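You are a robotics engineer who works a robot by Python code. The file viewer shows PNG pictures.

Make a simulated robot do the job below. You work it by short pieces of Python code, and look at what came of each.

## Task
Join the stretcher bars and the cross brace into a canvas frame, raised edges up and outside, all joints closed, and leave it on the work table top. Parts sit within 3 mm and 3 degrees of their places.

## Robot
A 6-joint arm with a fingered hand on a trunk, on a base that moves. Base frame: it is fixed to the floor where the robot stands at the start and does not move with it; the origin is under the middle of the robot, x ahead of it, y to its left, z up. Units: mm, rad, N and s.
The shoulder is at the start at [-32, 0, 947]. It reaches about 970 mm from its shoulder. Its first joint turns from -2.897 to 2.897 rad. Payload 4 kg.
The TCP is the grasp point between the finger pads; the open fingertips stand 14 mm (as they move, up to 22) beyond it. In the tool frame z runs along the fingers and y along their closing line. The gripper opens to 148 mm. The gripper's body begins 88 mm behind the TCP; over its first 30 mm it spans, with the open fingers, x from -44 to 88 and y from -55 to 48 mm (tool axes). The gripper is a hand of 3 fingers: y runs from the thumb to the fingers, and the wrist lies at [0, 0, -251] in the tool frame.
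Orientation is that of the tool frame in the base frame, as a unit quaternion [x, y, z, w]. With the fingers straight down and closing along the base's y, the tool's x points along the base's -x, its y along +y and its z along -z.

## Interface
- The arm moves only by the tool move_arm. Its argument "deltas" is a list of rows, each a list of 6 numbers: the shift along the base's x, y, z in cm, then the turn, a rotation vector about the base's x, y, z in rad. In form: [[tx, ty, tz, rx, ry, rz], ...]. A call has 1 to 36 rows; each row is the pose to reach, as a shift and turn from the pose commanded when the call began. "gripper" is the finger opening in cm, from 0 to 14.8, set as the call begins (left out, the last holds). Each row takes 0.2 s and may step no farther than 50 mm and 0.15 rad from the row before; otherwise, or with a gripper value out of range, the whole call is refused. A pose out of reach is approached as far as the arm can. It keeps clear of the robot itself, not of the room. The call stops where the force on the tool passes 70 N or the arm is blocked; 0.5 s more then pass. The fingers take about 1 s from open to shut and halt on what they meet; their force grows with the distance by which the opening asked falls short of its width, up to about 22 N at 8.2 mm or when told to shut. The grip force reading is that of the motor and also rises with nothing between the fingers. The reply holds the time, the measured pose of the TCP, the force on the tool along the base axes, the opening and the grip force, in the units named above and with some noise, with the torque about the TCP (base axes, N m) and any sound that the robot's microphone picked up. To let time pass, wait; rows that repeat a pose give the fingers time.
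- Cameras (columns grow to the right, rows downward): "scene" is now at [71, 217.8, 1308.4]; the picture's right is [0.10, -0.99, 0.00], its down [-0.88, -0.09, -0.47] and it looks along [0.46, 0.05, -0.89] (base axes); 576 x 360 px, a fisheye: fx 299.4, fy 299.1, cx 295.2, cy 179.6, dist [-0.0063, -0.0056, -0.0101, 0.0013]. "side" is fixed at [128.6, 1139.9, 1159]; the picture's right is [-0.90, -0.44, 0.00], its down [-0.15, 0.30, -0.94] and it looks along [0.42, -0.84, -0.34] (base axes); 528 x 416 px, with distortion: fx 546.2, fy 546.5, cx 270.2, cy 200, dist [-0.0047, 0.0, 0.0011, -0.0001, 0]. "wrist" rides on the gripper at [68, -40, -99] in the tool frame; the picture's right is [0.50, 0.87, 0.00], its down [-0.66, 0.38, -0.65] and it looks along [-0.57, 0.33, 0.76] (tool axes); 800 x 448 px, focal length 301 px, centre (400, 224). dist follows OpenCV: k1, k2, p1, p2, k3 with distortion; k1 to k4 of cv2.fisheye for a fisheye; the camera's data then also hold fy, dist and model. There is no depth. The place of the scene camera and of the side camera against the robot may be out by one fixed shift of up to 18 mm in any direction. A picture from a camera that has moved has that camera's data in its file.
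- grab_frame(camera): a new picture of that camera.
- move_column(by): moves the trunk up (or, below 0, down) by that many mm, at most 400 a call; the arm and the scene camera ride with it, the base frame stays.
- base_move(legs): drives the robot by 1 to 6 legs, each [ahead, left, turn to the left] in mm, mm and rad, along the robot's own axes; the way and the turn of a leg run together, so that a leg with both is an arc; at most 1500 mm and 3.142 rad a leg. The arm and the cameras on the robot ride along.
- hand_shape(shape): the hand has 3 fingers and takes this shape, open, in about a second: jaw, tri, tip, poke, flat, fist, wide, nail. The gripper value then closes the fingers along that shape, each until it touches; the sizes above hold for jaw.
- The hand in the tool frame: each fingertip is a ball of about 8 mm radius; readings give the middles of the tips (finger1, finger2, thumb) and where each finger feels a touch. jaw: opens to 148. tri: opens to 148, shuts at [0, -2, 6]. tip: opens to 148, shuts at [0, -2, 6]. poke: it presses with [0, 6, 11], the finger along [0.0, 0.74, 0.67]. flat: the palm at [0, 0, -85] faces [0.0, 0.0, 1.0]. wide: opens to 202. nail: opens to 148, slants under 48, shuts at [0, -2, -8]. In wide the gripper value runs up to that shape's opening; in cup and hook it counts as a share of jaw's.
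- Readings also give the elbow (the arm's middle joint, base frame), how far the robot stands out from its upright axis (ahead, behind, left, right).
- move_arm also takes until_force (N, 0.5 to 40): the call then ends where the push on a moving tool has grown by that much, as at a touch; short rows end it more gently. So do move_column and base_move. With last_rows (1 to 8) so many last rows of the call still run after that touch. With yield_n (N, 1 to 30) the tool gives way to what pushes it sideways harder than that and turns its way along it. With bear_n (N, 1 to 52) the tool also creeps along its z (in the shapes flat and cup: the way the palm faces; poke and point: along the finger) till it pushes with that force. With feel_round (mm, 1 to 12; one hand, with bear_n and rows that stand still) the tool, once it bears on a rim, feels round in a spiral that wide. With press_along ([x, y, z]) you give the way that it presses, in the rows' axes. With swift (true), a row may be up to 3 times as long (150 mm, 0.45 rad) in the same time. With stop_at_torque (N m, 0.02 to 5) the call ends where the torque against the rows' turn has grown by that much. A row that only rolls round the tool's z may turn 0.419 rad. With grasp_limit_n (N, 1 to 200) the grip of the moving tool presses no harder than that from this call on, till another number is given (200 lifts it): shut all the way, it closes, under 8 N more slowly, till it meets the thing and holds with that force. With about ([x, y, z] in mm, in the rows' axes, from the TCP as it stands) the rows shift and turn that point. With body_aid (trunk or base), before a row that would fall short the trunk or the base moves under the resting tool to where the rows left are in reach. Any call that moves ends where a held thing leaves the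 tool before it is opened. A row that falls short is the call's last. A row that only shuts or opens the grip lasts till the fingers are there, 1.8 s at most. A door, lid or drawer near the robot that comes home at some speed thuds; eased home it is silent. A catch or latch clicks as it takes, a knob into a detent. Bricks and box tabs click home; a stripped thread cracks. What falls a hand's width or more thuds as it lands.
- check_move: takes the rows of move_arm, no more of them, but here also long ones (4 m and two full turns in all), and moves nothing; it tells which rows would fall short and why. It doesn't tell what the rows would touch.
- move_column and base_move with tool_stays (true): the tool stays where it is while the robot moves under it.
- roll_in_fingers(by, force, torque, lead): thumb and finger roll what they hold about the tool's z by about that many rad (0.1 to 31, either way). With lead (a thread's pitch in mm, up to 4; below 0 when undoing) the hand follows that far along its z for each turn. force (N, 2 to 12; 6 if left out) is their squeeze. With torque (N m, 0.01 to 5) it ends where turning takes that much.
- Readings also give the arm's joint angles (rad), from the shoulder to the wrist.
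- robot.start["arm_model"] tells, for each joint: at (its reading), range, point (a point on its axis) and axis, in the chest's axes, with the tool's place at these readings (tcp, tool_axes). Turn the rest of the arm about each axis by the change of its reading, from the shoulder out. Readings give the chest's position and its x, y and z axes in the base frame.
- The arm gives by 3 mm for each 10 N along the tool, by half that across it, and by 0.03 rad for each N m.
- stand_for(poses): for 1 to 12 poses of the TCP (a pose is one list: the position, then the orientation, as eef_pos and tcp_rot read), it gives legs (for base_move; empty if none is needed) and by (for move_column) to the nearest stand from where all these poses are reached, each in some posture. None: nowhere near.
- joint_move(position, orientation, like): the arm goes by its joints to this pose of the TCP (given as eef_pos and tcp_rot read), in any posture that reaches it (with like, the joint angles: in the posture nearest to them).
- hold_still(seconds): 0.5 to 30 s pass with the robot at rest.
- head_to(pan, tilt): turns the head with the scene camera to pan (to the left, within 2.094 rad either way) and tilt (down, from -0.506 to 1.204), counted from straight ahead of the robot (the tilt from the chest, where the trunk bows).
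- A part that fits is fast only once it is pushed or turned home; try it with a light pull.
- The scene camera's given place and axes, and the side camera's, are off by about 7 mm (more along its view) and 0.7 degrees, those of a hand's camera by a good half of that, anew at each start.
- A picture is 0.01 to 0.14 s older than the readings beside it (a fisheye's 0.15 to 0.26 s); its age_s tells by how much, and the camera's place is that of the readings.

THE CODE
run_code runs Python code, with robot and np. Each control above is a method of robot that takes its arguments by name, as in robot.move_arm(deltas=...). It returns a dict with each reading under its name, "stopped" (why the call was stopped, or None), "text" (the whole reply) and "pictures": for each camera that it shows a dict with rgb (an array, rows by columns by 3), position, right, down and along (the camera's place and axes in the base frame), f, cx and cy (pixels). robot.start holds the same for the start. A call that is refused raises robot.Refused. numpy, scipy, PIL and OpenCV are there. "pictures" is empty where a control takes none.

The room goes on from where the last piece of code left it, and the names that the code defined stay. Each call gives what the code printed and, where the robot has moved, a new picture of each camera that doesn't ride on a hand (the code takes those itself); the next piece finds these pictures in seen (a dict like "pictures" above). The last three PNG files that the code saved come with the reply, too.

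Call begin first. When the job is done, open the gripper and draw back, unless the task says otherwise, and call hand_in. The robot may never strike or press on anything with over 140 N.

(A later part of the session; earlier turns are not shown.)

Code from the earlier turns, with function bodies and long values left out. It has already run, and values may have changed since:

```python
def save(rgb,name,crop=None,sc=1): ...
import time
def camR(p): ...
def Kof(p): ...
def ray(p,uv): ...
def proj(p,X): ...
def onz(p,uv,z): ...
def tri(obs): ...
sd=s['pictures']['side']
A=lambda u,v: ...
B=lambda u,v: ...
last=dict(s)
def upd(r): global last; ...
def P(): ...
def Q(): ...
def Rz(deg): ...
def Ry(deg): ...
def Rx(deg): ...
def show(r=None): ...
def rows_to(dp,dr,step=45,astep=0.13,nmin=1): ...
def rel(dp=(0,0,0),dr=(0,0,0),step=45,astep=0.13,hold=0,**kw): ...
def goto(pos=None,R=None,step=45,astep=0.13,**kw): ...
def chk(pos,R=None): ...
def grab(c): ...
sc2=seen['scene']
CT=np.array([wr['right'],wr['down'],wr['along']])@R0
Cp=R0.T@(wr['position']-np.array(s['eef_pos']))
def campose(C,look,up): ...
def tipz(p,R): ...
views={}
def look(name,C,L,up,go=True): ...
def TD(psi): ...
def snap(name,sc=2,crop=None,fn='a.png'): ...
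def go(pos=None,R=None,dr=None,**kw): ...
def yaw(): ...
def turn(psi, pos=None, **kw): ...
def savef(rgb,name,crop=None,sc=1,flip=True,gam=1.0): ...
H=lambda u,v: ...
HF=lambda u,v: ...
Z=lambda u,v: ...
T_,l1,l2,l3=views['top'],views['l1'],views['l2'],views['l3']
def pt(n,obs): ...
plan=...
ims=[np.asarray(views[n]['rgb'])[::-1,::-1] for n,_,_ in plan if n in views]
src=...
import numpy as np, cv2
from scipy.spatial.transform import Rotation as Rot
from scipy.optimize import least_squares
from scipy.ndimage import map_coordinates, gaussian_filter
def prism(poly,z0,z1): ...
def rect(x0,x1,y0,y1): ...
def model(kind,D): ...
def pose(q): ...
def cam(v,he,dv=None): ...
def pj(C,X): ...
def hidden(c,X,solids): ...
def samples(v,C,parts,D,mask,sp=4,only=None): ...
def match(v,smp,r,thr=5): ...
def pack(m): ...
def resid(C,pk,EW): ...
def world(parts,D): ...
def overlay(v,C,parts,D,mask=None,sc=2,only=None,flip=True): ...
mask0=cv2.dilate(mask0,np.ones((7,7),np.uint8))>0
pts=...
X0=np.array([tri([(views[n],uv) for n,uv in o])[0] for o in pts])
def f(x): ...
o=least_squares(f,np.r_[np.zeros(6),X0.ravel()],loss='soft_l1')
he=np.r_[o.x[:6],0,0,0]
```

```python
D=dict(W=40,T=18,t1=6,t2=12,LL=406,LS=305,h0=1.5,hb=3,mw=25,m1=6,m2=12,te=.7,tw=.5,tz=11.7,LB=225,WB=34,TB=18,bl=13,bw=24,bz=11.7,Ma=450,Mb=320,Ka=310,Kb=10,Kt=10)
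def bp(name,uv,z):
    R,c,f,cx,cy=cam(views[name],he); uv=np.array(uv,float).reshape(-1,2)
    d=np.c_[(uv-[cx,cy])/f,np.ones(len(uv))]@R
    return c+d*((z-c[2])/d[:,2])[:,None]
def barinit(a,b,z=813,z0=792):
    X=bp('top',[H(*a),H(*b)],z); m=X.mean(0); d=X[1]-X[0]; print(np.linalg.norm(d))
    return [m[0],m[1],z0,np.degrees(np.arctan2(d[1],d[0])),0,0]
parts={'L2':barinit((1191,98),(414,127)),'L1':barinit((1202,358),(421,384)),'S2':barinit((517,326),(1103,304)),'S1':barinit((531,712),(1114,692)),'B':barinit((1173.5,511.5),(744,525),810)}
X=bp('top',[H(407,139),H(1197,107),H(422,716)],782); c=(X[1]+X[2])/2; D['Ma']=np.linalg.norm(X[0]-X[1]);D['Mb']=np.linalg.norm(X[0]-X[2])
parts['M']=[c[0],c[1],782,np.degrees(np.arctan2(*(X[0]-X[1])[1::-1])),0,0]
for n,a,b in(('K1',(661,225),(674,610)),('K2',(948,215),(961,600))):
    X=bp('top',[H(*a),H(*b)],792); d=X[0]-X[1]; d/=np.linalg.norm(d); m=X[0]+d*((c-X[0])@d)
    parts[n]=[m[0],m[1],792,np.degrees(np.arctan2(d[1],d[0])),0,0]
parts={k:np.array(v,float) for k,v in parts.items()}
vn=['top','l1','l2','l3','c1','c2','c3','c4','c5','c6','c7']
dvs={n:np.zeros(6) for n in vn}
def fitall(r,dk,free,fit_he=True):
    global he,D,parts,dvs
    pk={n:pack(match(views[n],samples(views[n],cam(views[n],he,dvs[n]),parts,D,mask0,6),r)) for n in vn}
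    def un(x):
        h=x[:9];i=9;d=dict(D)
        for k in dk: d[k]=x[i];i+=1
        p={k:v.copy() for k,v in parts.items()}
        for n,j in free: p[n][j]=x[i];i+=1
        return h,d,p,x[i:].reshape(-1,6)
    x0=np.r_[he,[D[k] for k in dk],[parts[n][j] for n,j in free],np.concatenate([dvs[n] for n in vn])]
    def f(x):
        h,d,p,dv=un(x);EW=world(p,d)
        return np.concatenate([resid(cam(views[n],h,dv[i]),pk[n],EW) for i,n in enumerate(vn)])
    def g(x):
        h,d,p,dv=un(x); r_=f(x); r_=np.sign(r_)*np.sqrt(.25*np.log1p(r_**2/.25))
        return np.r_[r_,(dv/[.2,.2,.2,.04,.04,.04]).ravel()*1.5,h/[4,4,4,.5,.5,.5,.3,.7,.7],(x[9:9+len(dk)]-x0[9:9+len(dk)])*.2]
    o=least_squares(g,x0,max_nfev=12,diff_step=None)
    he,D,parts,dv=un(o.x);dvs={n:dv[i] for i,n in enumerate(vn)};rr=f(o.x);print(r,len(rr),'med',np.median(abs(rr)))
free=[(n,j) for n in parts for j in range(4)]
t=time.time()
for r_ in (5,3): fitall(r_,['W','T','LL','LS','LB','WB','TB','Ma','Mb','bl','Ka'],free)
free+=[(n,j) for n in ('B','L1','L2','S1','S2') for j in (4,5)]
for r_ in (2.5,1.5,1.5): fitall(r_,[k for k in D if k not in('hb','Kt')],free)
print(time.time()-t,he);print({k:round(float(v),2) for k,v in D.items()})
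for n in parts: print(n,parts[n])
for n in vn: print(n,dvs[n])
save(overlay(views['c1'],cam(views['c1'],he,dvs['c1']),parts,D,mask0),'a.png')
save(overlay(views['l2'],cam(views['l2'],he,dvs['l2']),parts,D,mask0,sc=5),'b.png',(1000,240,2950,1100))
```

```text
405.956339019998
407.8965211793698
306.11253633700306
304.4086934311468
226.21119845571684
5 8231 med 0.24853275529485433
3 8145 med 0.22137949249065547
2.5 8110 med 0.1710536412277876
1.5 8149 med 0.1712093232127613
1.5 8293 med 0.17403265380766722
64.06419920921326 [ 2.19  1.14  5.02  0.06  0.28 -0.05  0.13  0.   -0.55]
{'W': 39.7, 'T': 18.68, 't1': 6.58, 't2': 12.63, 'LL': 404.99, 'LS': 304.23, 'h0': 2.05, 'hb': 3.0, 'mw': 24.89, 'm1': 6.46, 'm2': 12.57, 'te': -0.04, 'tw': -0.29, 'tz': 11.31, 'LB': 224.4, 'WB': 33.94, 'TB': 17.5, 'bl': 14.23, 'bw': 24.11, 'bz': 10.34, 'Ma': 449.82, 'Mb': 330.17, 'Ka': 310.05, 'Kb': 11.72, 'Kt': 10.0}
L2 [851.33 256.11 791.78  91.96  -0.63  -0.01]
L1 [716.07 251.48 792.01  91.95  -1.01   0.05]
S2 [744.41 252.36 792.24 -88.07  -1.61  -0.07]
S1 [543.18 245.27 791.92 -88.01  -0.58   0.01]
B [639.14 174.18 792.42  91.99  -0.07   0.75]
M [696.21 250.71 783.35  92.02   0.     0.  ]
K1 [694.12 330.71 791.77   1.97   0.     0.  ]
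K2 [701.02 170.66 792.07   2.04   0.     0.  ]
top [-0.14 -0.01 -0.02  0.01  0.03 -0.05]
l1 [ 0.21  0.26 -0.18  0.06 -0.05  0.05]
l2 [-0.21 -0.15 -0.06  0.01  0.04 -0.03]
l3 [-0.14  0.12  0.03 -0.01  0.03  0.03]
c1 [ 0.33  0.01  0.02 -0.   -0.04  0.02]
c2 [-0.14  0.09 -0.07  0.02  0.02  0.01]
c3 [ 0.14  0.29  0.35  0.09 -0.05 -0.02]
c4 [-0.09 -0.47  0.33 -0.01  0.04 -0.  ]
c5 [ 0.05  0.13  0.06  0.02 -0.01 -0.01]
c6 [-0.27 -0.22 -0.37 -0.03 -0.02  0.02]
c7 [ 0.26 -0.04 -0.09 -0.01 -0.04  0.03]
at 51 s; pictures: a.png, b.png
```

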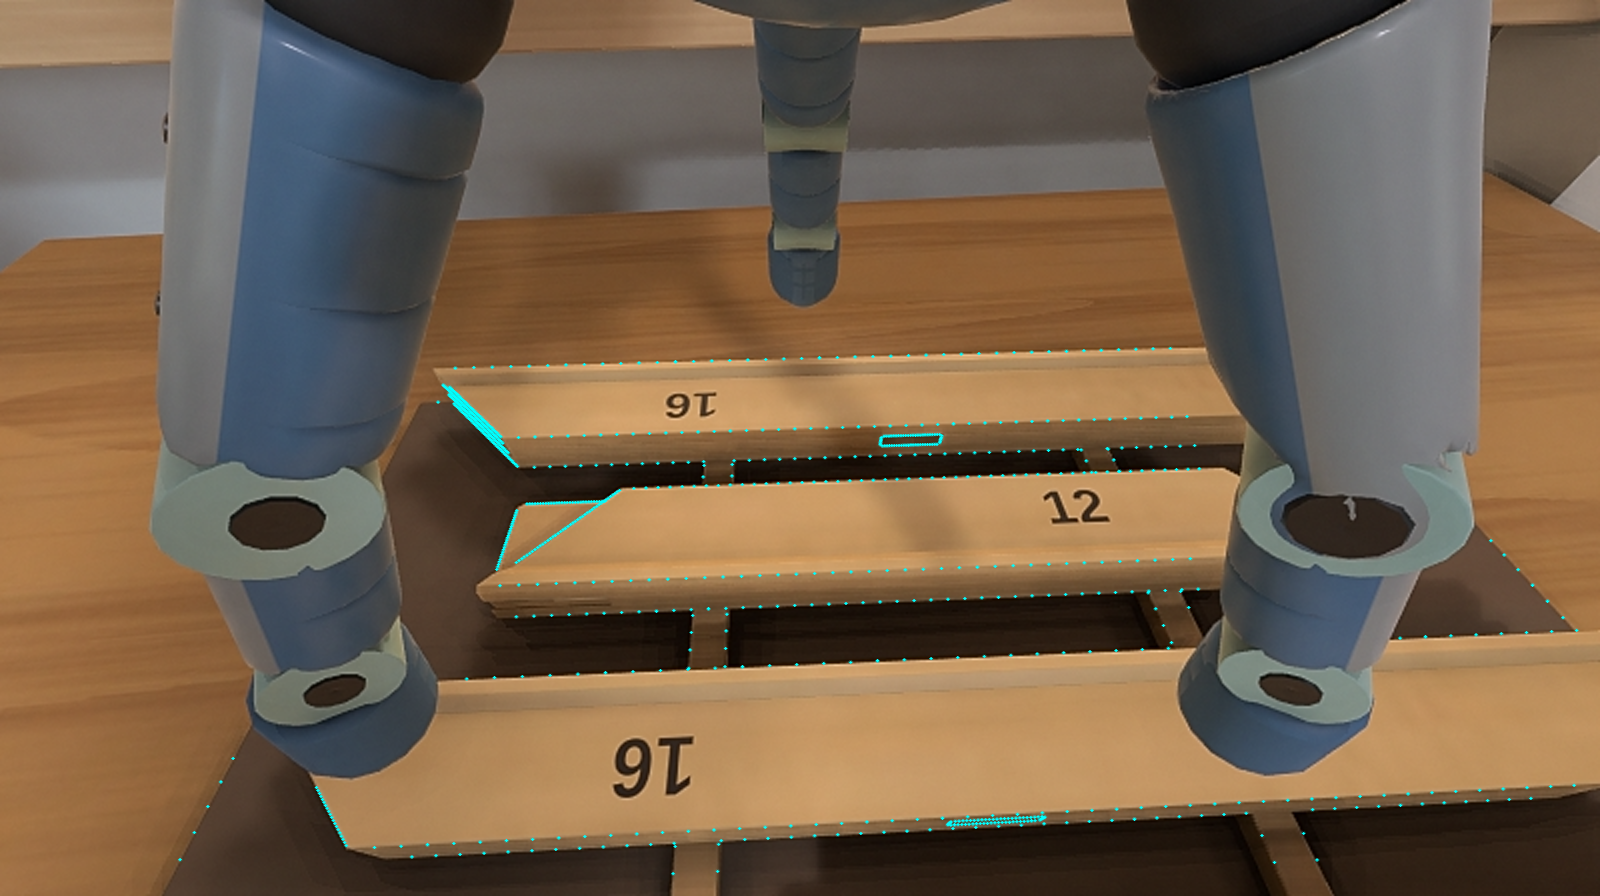

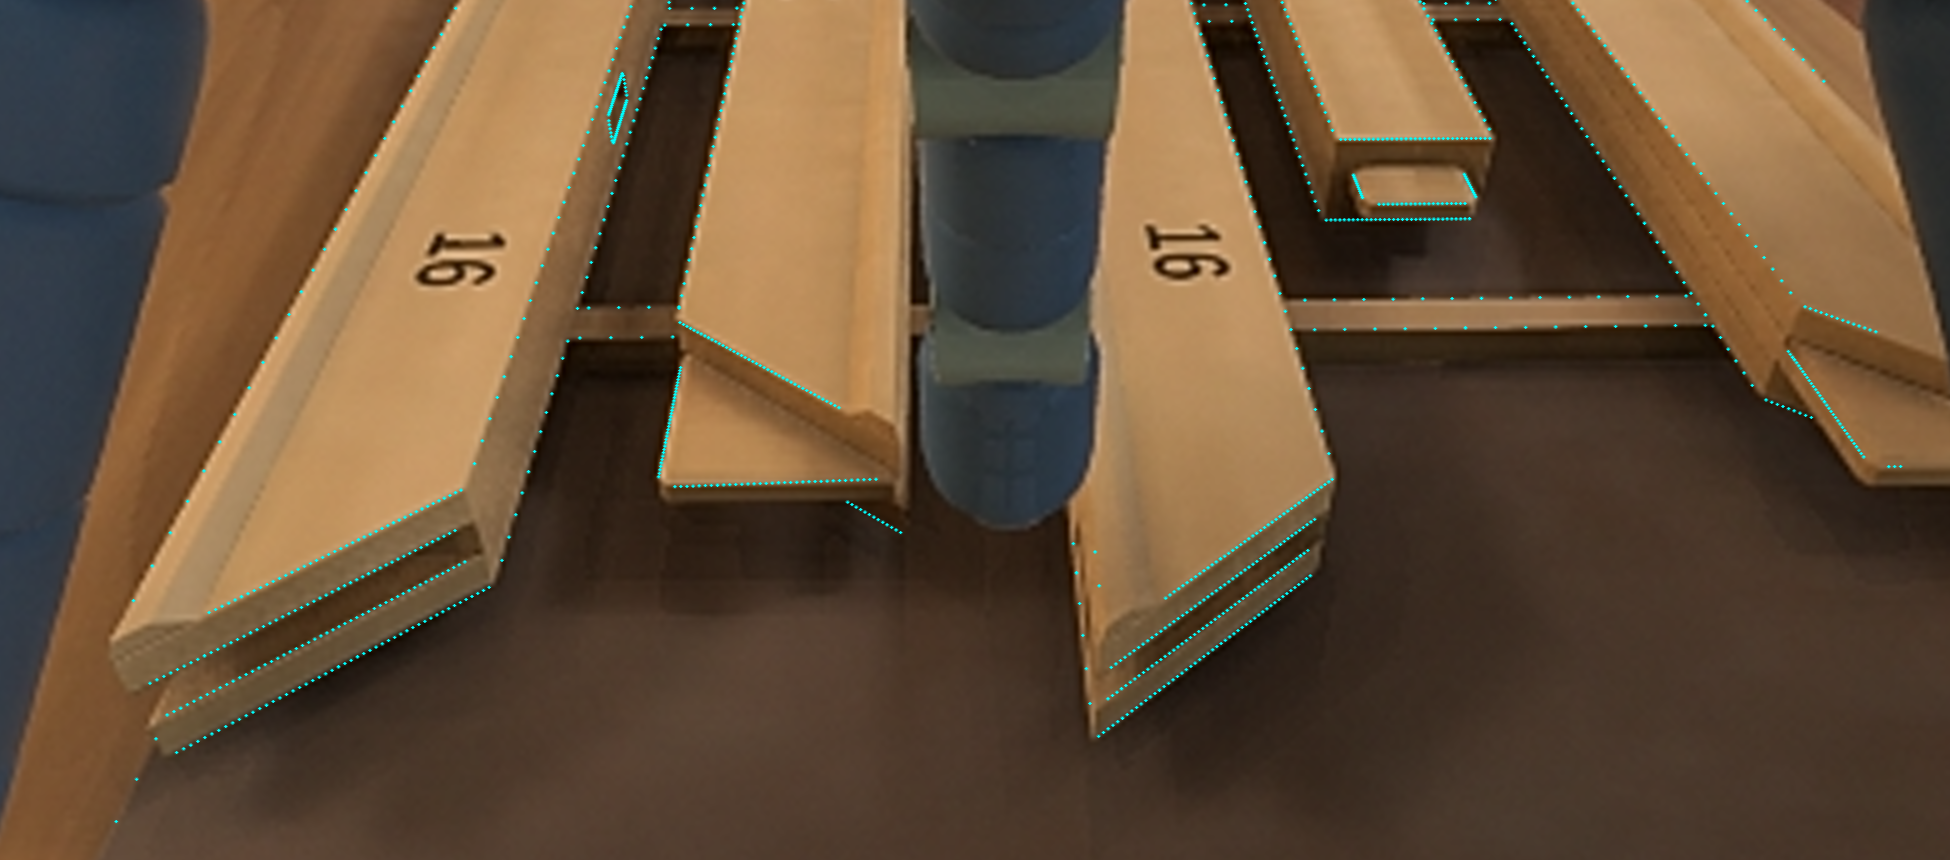

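```python
def ortho(vs,z,x0,x1,y0,y1,res=1.0,mask=mask0):
    xs=np.arange(x1,x0,-res);ys=np.arange(y1,y0,-res);XX,YY=np.meshgrid(xs,ys,indexing='ij')
    X=np.c_[XX.ravel(),YY.ravel(),np.full(XX.size,z)];out=np.zeros((XX.size,3),np.uint8);best=np.full(XX.size,1e9)
    for v in vs:
        C=cam(v,he);uv,d=pj(C,X);ok=(d>20)&(uv[:,0]>0)&(uv[:,0]<799)&(uv[:,1]>0)&(uv[:,1]<447)
        if mask is not None: ok[ok]&=~mask[uv[ok,1].astype(int),uv[ok,0].astype(int)]
        dist=np.linalg.norm(X-C[1],axis=1);ok&=dist<best;best[ok]=dist[ok]
        im=cv2.remap(np.ascontiguousarray(v['rgb']),uv[:,0].reshape(XX.shape).astype(np.float32),uv[:,1].reshape(XX.shape).astype(np.float32),cv2.INTER_CUBIC).reshape(-1,3)
        out[ok]=im[ok]
    return out.reshape(XX.shape+(3,))
def grid(im,x0,x1,y0,y1,res,st=100):
    im=im.copy()
    for x in np.arange(np.ceil(x0/st)*st,x1,st):
        for y in np.arange(np.ceil(y0/st)*st,y1,st):
            cv2.drawMarker(im,(int(round((y1-y)/res)),int(round((x1-x)/res))),(0,255,255),cv2.MARKER_CROSS,7)
        cv2.putText(im,str(int(x)),(2,int((x1-x)/res)),0,.45,(255,255,255),1)
    for y in np.arange(np.ceil(y0/st)*st,y1,st): cv2.putText(im,str(int(y)),(int((y1-y)/res)-12,12),0,.45,(255,255,255),1)
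    return im
go([620,250,1000]); 
for n,psi,p in [('t1',-120,[620,-130,1000]),('t2',-75,[720,-90,1000]),('t3',15,[720,570,1000]),('t4',60,[560,600,1000])]:
    try: turn(psi,p); snap(n,fn=None)
    except RuntimeError as e: print(n,e)
im=ortho([views[n] for n in views if n[0]=='t' or n in('l1','c1','c4','c5')],780,350,1200,-400,900,1)
save(grid(im,350,1200,-400,900,1),'a.png')
ims=[np.asarray(views[n]['rgb'])[::-1,::-1] for n in('t1','t2','t3','t4')]
save(np.vstack([np.hstack(ims[i:i+2]) for i in range(0,len(ims),2)]),'b.png')
```

```text
at 65 s; pictures: scene, side, a.png, b.png
```

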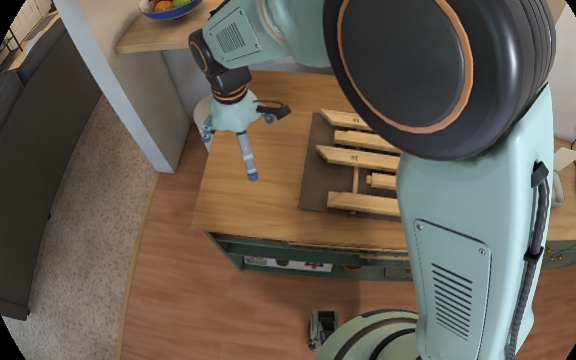

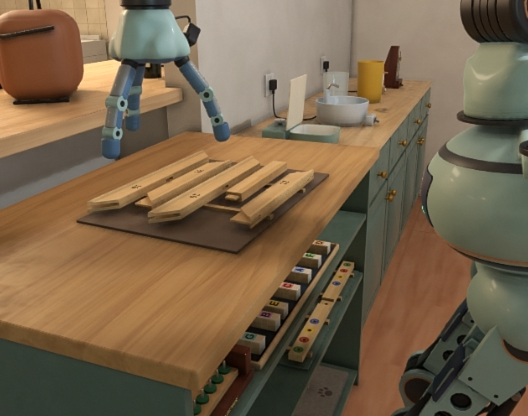

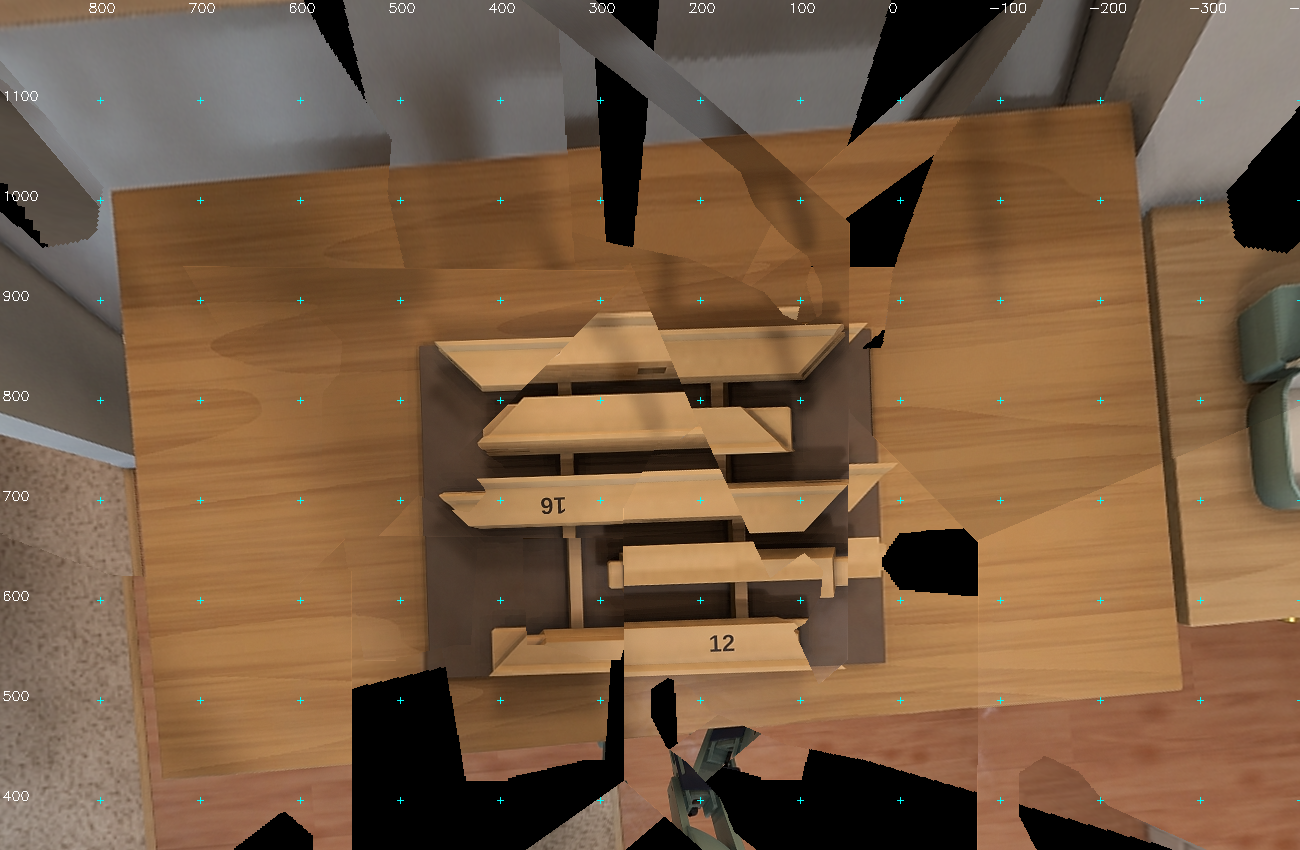

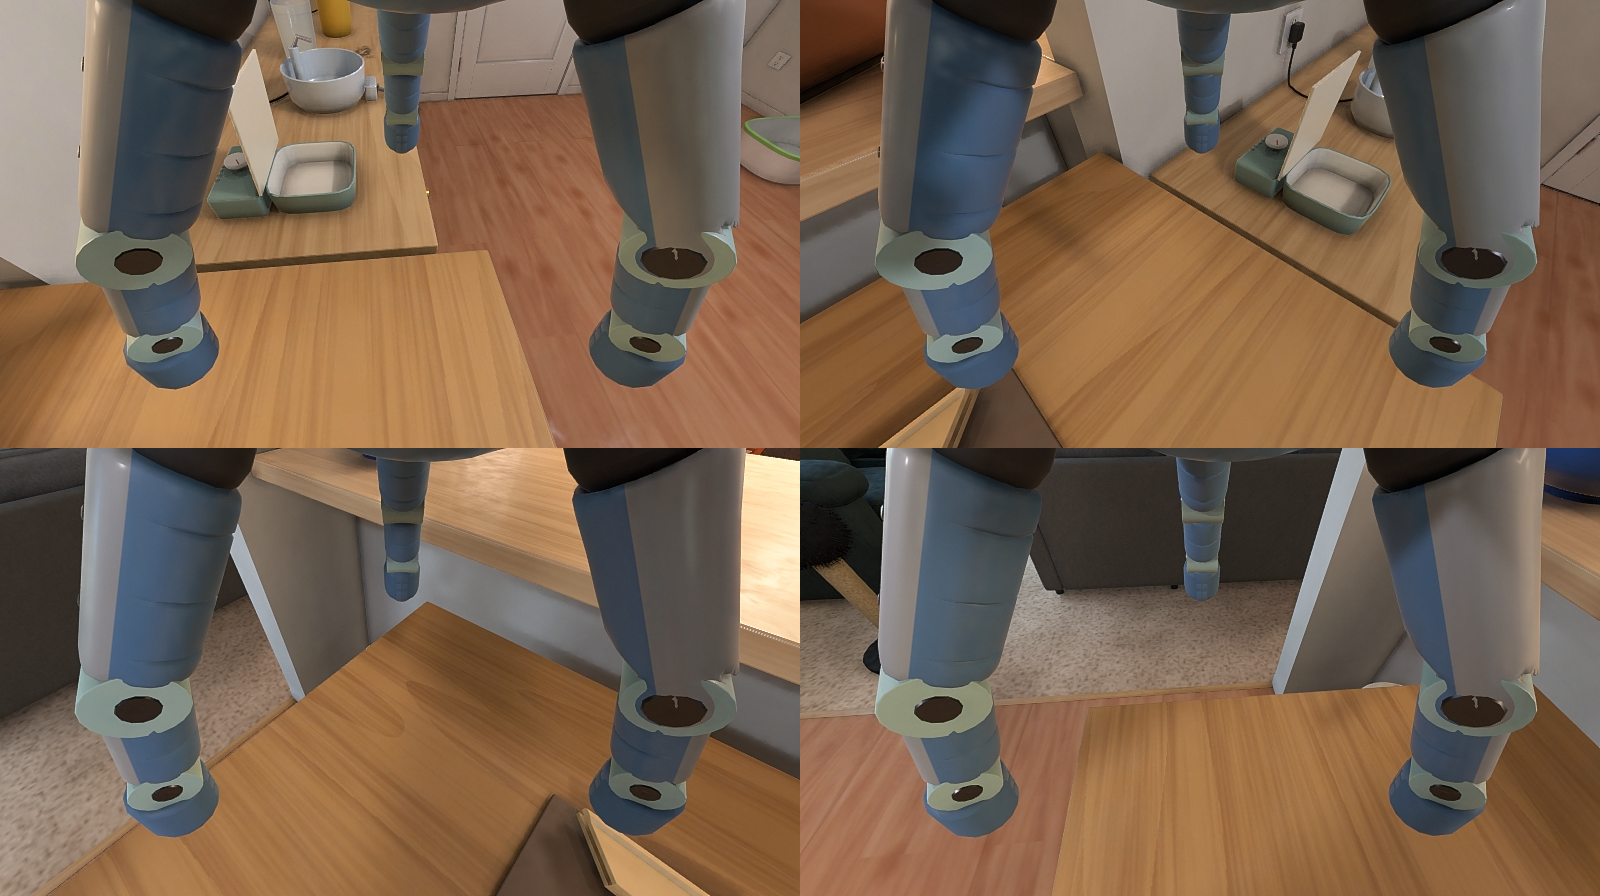

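```python
def cv_(n):
    v=views[n];R,c,f,cx,cy=cam(v,he);return dict(position=c,right=R[0],down=R[1],along=R[2],f=f,cx=cx,cy=cy)
F_=lambda u,v:(799-u,447-v)
print('counter',tri([(cv_('t1'),F_(437,245)),(sc2,(466,172))]))
print('box corner',tri([(cv_('t1'),F_(220,218)),(cv_('t2'),F_(435,182))]))
turn(0,[600,620,900])
robot.move_arm(deltas=[[0]*6]*5,gripper=6)
go([600,620,810]); show(); print(last['fingertips'])
r=rel([0,0,-25],step=2,until_force=3); print(r['text'])
r=upd(robot.hold_still(seconds=0.5)); show(); print(r['fingertips'])
v=snap('touch',fn=None); savef(v['rgb'],'a.png',None,1.5)
rel([0,0,60]);show()
```

```text
counter (array([ 562.91, -338.69,  703.27]), [array([-0.3, -4.2]), array([ 1.8, -0.5])])
box corner (array([ 902.26, -366.55,  747.87]), [array([-0.3, -1.3]), array([-0.4,  1.1])])
t 70.5 pos [599.6, 620.6, 811.8] dR(deg) [ 0.   -0.11 -0.34] F [-0.8, -0.3, -0.2] T [-0.01, 0.02, 0.01] w 58.6 g 0.1 stop None
[[31.6, 18.4, 6.6], [-31.9, 18.7, 6.0], [0.1, -38.5, 6.7]]
clock: 73.0
eef_pos: [598.4, 619.4, 795.6]
tcp_rot: [0.003, 1.0, 0.0, 0.001]
ft_force: [0.7, 0.4, 1.2]
wrist_torque: [-0.01, 0.0, 0.0]
width: 58.7
grip_force: 0.1
shape: jaw
fingertips: [[32.7, 19.5, 5.8], [-31.9, 18.7, 6.0], [0.1, -38.5, 6.7]]
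touch: [[33.8, 15.3, 15.1], -, -]
joint angles: [-0.691, 0.981, 0.0, 1.44, -0.108, 0.642, -0.71]
elbow: [440.8, 440.1, 1302.7]
joints allow a turn about the tool's z of: [3.665, -2.269]
trunk travel left (down, up): [-297.0, 19.0]
robot x, y, heading: [200.0, 211.0, 0.078]
stands out: [500.0, 260.0, 435.0, 260.0]
chest position: [154.8, 206.2, 1153.6]
chest axes: [[0.9915, 0.0798, -0.1028], [-0.0802, 0.9968, 0.0001], [0.1025, 0.0082, 0.9947]]
head pan, tilt: [0.103, 1.087]
stopped in row 10: the force on the tool changed by as much as was asked; the commanded pose now lies on the row's line, as far along as the tool got
t 73.5 pos [598.4, 619.4, 795.6] dR(deg) [ 0.   -0.11 -0.34] F [-0.1, 0.2, 0.8] T [0.02, 0.02, 0.01] w 58.7 g 0.1 stop None
[[32.7, 19.5, 5.8], [-31.9, 18.7, 6.0], [0.1, -38.5, 6.7]]
t 74.8 pos [599.0, 619.4, 855.9] dR(deg) [ 0.23 -0.23 -0.34] F [0.2, 0.0, 0.8] T [-0.02, -0.02, 0.01] w 59.0 g 0.0 stop None
at 75 s; pictures: scene, side, a.png
```

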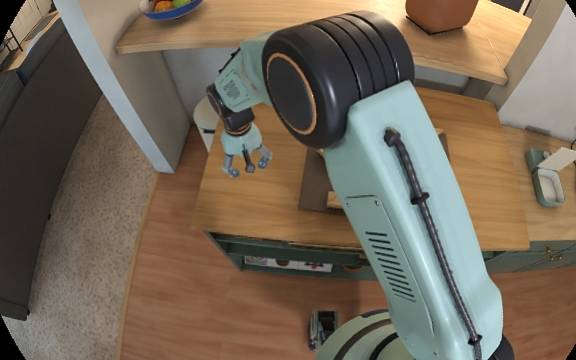

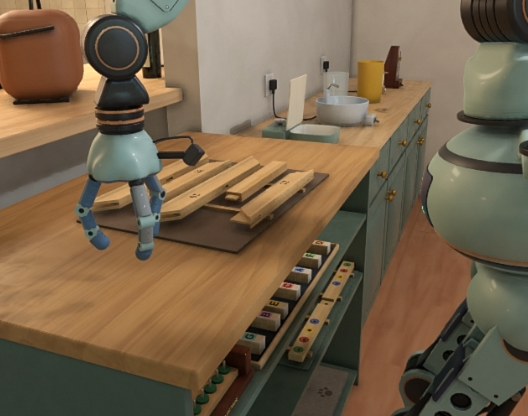

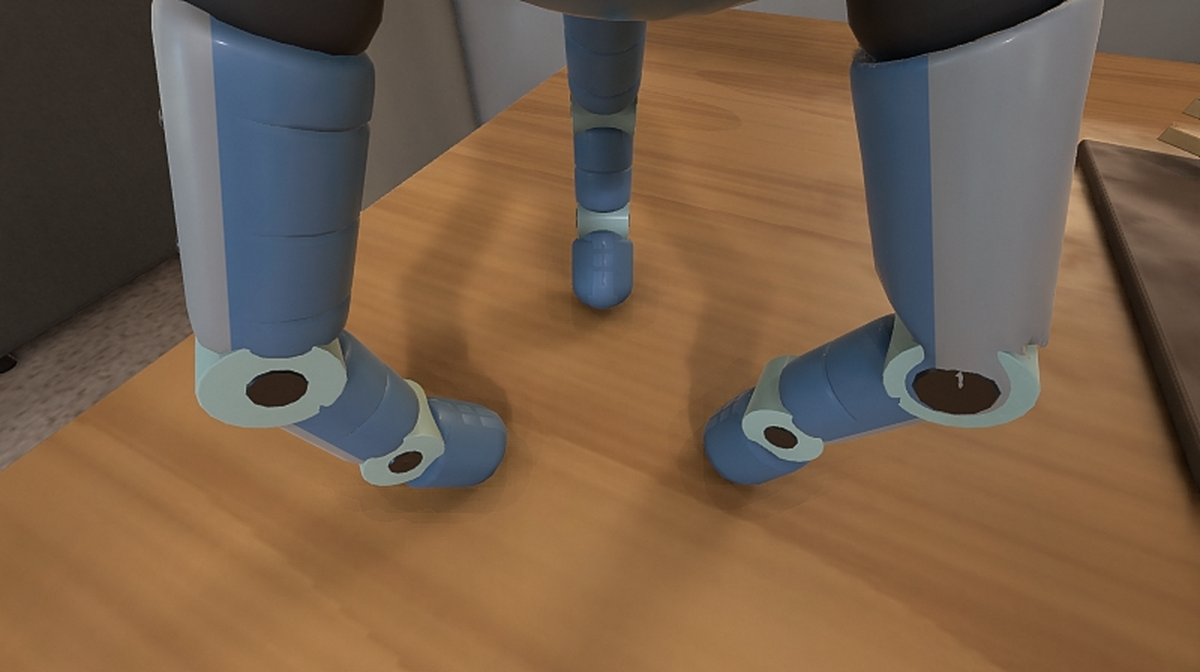

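```python
ZT=780.4
D.update(T=18.3,TB=17.9,t1=6.2,t2=12.3,m1=6.15,m2=12.25)
def fit(vs,names,dof=(0,1,3),rs=(6,3,2,1.5),masks=None,P_=None,verbose=True,thr=5):
    P_=parts if P_ is None else P_
    vs=[views[v] if isinstance(v,str) else v for v in vs]
    Cs=[cam(v,he) for v in vs]; masks=masks or [v.get('mask',mask0) for v in vs]
    fr=[(n,j) for n in names for j in dof]; old={n:P_[n].copy() for n in names}
    for r in rs:
        pk=[pack(match(v,samples(v,C,P_,D,m,4,names),r,thr)) for v,C,m in zip(vs,Cs,masks)]
        x0=np.array([P_[n][j] for n,j in fr])
        def f(x):
            p={n:P_[n].copy() for n in names}
            for (n,j),a in zip(fr,x): p[n][j]=a
            EW=world(p,D)
            return np.concatenate([resid(C,k,EW) for C,k in zip(Cs,pk)]+[(x-x0)*.05])
        o=least_squares(f,x0,loss='cauchy',f_scale=max(.4,r/4))
        for (n,j),a in zip(fr,o.x): P_[n][j]=a
    if verbose:
        for n in names: print(n,P_[n],'d',P_[n]-old[n],'n',sum(len(k[n][0]) for k in pk if n in k))
        print('med res',round(float(np.median(abs(o.fun))),3))
def ov(n,fn='a.png',sc=1.5,only=None,crop=None,P_=None):
    v=views[n] if isinstance(n,str) else n
    save(overlay(v,cam(v,he),parts if P_ is None else P_,D,v.get('mask',mask0),sc,only),fn,crop)
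def base_to(x,y,h=0.083):
    x0,y0,h0=last['robot x, y, heading']; d=np.array([x-x0,y-y0]); hm=(h0+h)/2; c,s_=np.cos(hm),np.sin(hm)
    r=upd(robot.base_move(legs=[[float(c*d[0]+s_*d[1]),float(-s_*d[0]+c*d[1]),float(h-h0)]])); print('base',r['robot x, y, heading'],r['stopped'])
def grip(w,n=4,**kw): return upd(robot.move_arm(deltas=[[0]*6]*n,gripper=w/10,**kw))
grip(148)
go([650,350,920]); base_to(192,390)
turn(-200,[800,300,900]); snap('a1',fn=None)
turn(-268,[821,255,880]); snap('a2',fn=None); show(); print(last['joint angles'])
for n in ('L1','L2','S1','S2'): parts[n][2]=792;parts[n][4:]=0
fit(['a1','a2'],['L2','S2','L1','M'])
ov('a2')
```

```text
base [187.8, 389.1, 0.088] None
t 91.2 pos [821.0, 254.3, 881.5] dR(deg) [-0.13 -0.13 91.94] F [1.3, 0.1, 0.3] T [-0.01, -0.01, 0.01] w 146.8 g 0.0 stop None
[0.288, 0.99, 0.0, 1.065, 0.033, 0.988, 2.887]
L2 [850.58 255.71 792.    92.12   0.     0.  ] d [-0.75 -0.4   0.    0.16  0.    0.  ] n 218
S2 [744.46 252.31 792.   -88.18   0.     0.  ] d [ 0.05 -0.06  0.   -0.11  0.    0.  ] n 375
L1 [715.34 250.25 792.    91.96   0.     0.  ] d [-0.73 -1.23  0.    0.01  0.    0.  ] n 227
M [696.03 250.15 783.35  91.96   0.     0.  ] d [-0.17 -0.56  0.   -0.07  0.    0.  ] n 112
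med res 0.293
at 91 s; pictures: scene, side, a.png
```

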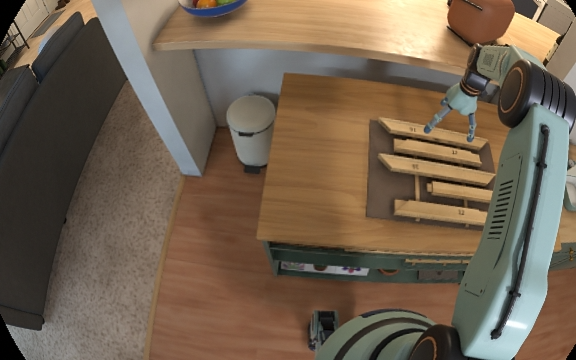

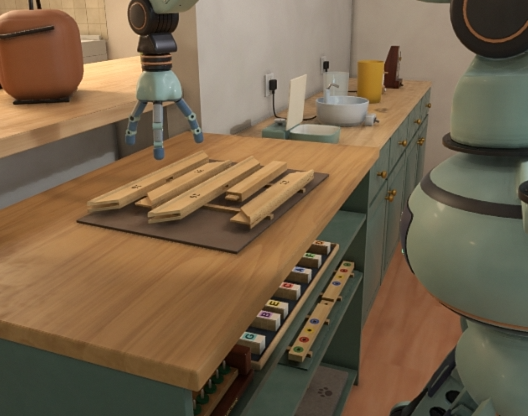

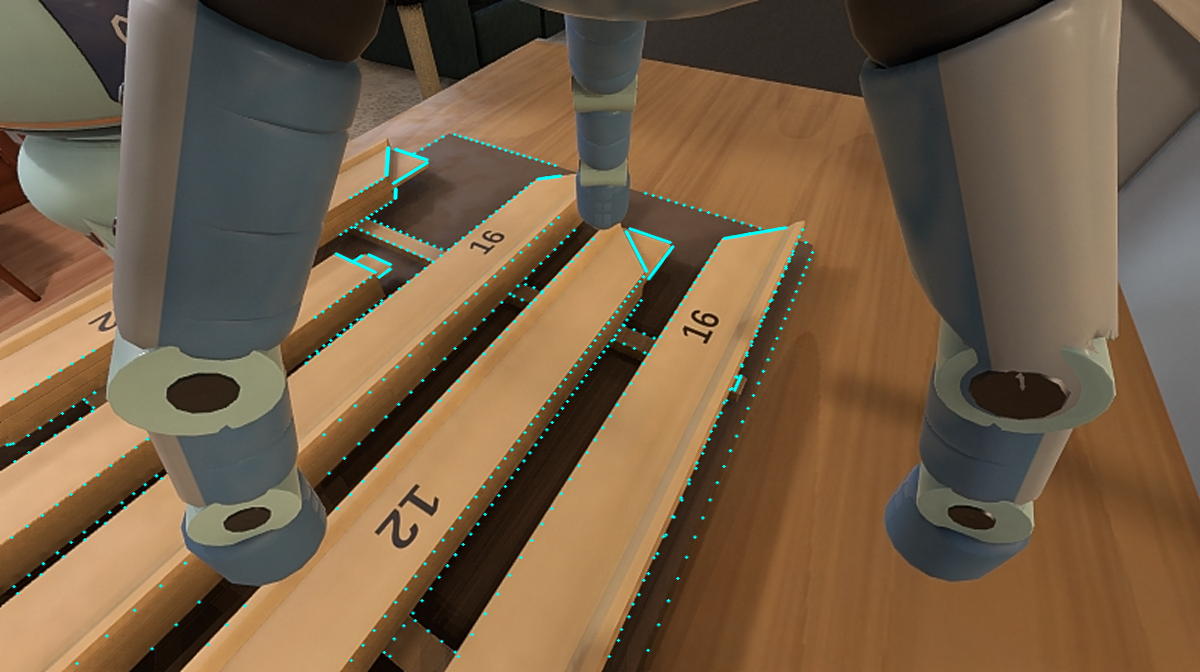

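```python
def pw(n,p): R,t=pose(parts[n]); return R@np.array(p,float)+t
def fine(pos,R,n=2,tol=.5,**kw):
    for i in range(n):
        if np.linalg.norm(np.array(pos)-P())<tol and (R*Q().inv()).magnitude()<.003: break
        goto(pos,R,hold=1,**kw)
def tch(): return last.get('touch')
def st(): 
    show(); print('   tips',last['fingertips'],'touch',last.get('touch'), [l for l in last['text'].split('\n') if 'sound' in l or 'stopped' in l or 'heard' in l])
grip(75)
g=pw('L2',[0,29.75,17.3]); Rg=TD(92.0)
go(g+[0,0,25],Rg); fine(g+[0,0,25],Rg); st()
goto(g,Rg,step=4,until_force=3); st()
fine(g,Rg,until_force=3); st()
v=snap('g1',fn=None); savef(v['rgb'],'a.png',None,1.5)
```

```text
t 95.4 pos [819.5, 253.6, 833.1] dR(deg) [ 0.26  0.38 91.94] F [-0.1, -0.7, 0.7] T [0.02, 0.0, 0.02] w 74.5 g 0.1 stop None
   tips [[39.1, 21.5, 6.2], [-39.2, 22.6, 6.2], [-0.3, -45.7, 5.7]] touch None []
t 97.0 pos [820.4, 256.0, 808.8] dR(deg) [-0.13  0.13 91.78] F [0.6, 0.2, 0.2] T [0.02, 0.03, -0.02] w 74.5 g 0.0 stop None
   tips [[39.1, 21.5, 6.2], [-39.2, 22.6, 6.2], [-0.3, -45.7, 5.7]] touch None []
t 98.5 pos [821.6, 255.2, 811.0] dR(deg) [-0.38 -0.   92.43] F [-1.0, 0.5, -0.6] T [-0.03, 0.02, -0.04] w 74.5 g 0.0 stop None
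   tips [[39.1, 21.5, 6.2], [-39.2, 22.6, 6.2], [-0.3, -45.7, 5.7]] touch None []
at 99 s; pictures: scene, side, a.png
```

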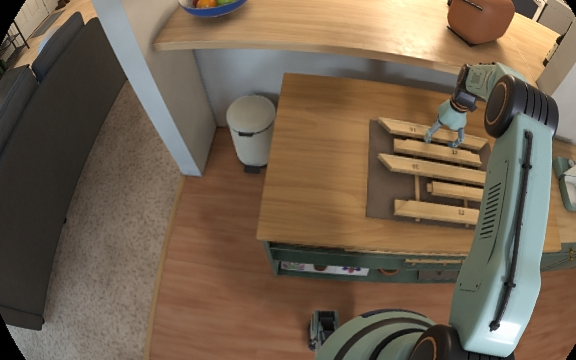

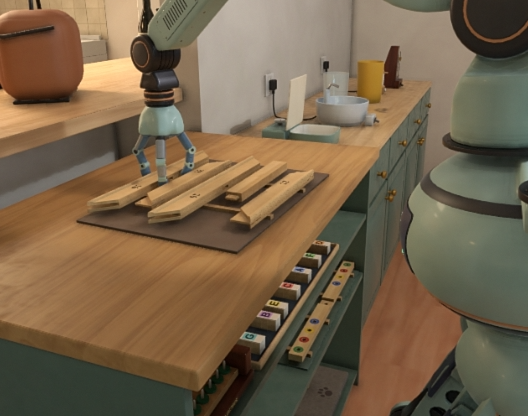

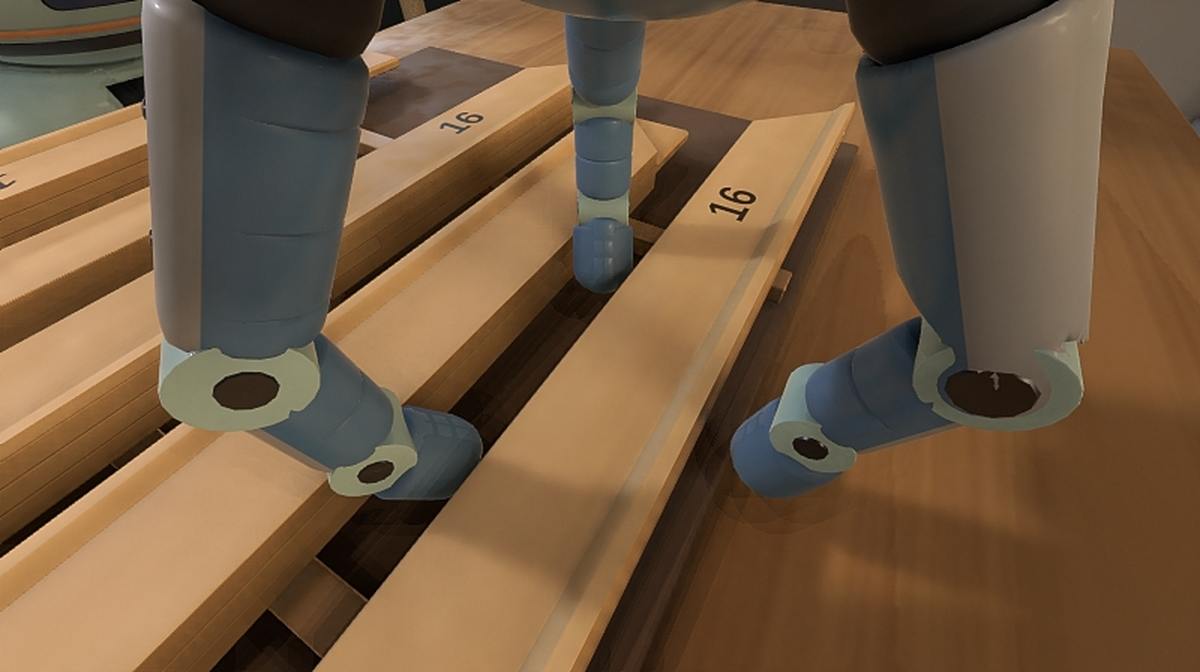

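```python
rel([0,0,-1.2],hold=1); st()
grip(0,6); st()
v=snap('g2',fn=None); savef(v['rgb'],'a.png',None,1.5); st()
rel([0,0,16],step=4); rel([0,0,40],step=10); 
v=snap('g3',fn=None); savef(v['rgb'],'b.png',None,1.5); st()
```

```text
t 99.6 pos [821.3, 254.8, 808.9] dR(deg) [-0.26 -0.   92.43] F [-1.0, 1.1, -0.4] T [0.01, -0.01, 0.01] w 74.5 g 0.0 stop None
   tips [[39.1, 21.5, 6.2], [-39.2, 22.6, 6.2], [-0.3, -45.7, 5.7]] touch None []
t 101.9 pos [821.1, 254.8, 808.6] dR(deg) [-0.26 -0.   92.43] F [0.0, 0.3, -0.2] T [0.01, 0.04, 0.02] w 45.4 g 22.5 stop None
   tips [[8.0, 14.6, 0.7], [-11.4, 14.6, -0.3], [0.3, -36.3, 5.3]] touch [[8.5, 9.8, 3.9], [-12.1, 9.2, 3.4], [-0.3, -31.8, 4.4]] []
t 102.4 pos [821.1, 254.8, 808.7] dR(deg) [-0.26 -0.   92.43] F [0.0, 0.0, 0.1] T [-0.03, -0.01, 0.01] w 44.8 g 22.0 stop None
   tips [[8.8, 14.2, 0.0], [-12.1, 12.8, 0.4], [0.3, -36.3, 5.3]] touch [[9.3, 9.2, 5.7], [-11.2, 7.7, 5.4], [-0.3, -31.9, 6.6]] []
t 105.4 pos [820.6, 254.4, 867.2] dR(deg) [-0.26 -0.   92.43] F [0.8, 0.0, -0.7] T [0.02, -0.01, 0.02] w 45.3 g 21.9 stop None
   tips [[10.3, 12.5, 2.2], [-13.9, 10.1, 1.9], [0.2, -38.6, 5.6]] touch [[10.2, 6.7, 2.9], [-13.6, 6.1, 3.8], [-0.1, -33.5, 5.9]] []
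at 105 s; pictures: scene, side, a.png, b.png
```

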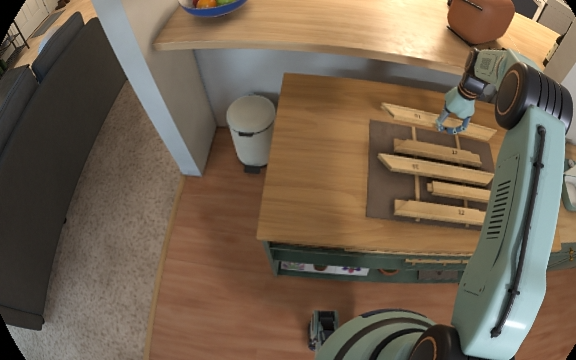

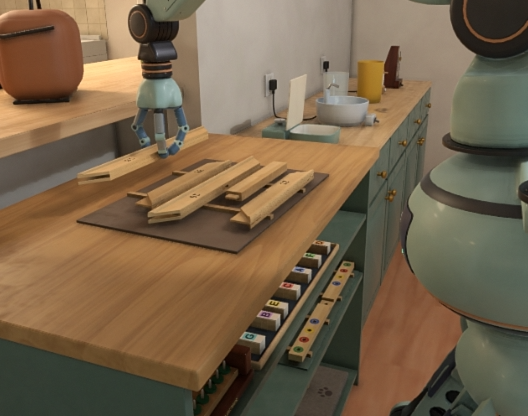

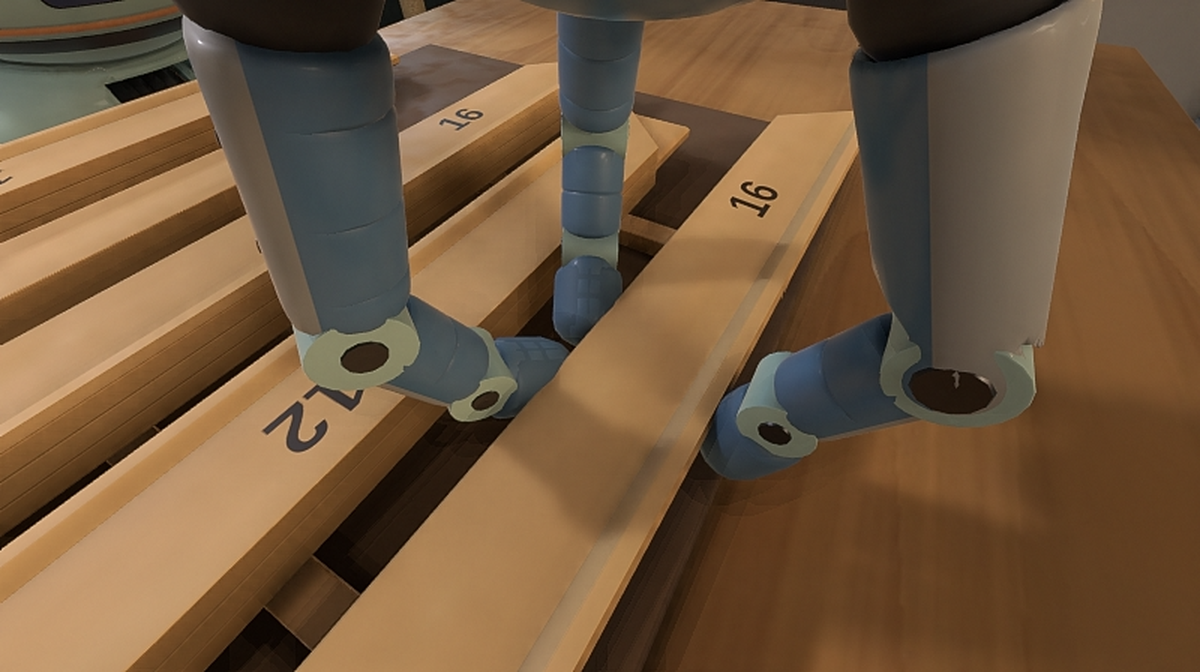

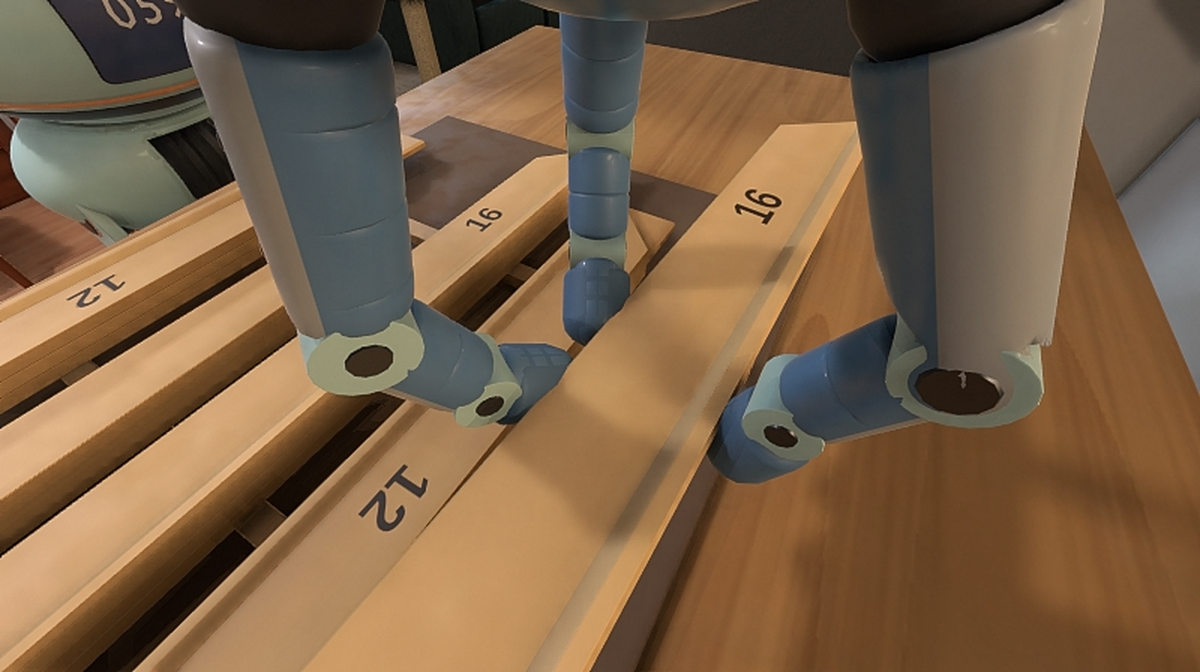

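```python
def automask(v):
    im=cv2.GaussianBlur(np.asarray(v['rgb']).astype(np.float32),(0,0),1)
    m=(((im[...,0]-im[...,2])/(im[...,0]+im[...,2]+10))<0.12).astype(np.uint8)
    m=cv2.morphologyEx(m,cv2.MORPH_OPEN,np.ones((5,5),np.uint8))
    m=cv2.morphologyEx(m,cv2.MORPH_CLOSE,np.ones((15,15),np.uint8))
    m[200:,50:215]=1;m[215:,555:705]=1;m[425:,:]=1
    return cv2.dilate(m,np.ones((9,9),np.uint8))>0
def toq(R,t):
    e=Rot.from_matrix(R).as_euler('ZYX',degrees=True);return np.r_[t,e[0],e[2],e[1]]
def inhand(n,v):
    R,t=pose(parts[n]);Rt=toolR(v);return Rt.T@R,Rt.T@(t-toolP(v))
def toolR(v): return camR(v).T@CT
def toolP(v): return np.array(v['position'])-toolR(v)@Cp
def fromhand(h,v=None):
    Rt,p=(Q().as_matrix(),P()) if v is None else (toolR(v),toolP(v))
    return toq(Rt@h[0],p+Rt@h[1])
v=views['g3'];v['mask']=automask(v);views['g1']['mask']=automask(views['g1'])
fit(['g1'],['L2','S2'],rs=(3,2))
h=inhand('L2',views['g1']); parts['L2']=fromhand(h,v)
# start from hand-picked points
def pnp(n,v,obs,lines=()):
    C=cam(v,he);x0=parts[n].copy()
    def f(x):
        R,t=pose(x);r=[(pj(C,(R@np.array(a,float)+t)[None])[0][0]-uv) for a,uv in obs]
        for a,b,uv in lines:
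            p=pj(C,np.array([a,b],float)@R.T+t)[0];d=p[1]-p[0];d/=np.linalg.norm(d);e=np.array(uv)-p[0];r.append([d[0]*e[1]-d[1]*e[0]])
        return np.r_[np.concatenate(r),(x-x0)*.15]
    o=least_squares(f,x0);parts[n]=o.x;print(n,o.x,o.fun)
G=lambda u,v,s=1.5:(799-((u+.5)/s-.5),447-((v+.5)/s-.5))
IE=((-50,40,18.3),(150,40,18.3));OE=((-50,0,20.3),(150,0,20.3))
pnp('L2',v,[((162.7,40,18.3),G(781,124))],[IE+(G(305,668),),IE+(G(665,250),),OE+(G(608,668),),OE+(G(800,255),)])
fit([v],['L2'],dof=range(6),rs=(4,2,1.5))
ov('g3',only=['L2','S2'])
```

```text
L2 [851.1  257.35 792.    91.88   0.     0.  ] d [ 0.52  1.64  0.   -0.24  0.    0.  ] n 115
S2 [744.65 253.23 792.   -88.09   0.     0.  ] d [0.2  0.92 0.   0.09 0.   0.  ] n 128
med res 0.153
L2 [856.2  277.46 849.51  91.17   1.05   4.1 ] [ 2.47  1.06  0.18 -0.89  0.6  -2.42  0.77  2.96  0.53 -0.13  0.17  0.6 ]
L2 [855.5  255.87 848.63  89.38   2.83   1.36] d [ -0.7  -21.59  -0.88  -1.79   1.78  -2.74] n 98
med res 0.052
at 105 s; pictures: a.png
```

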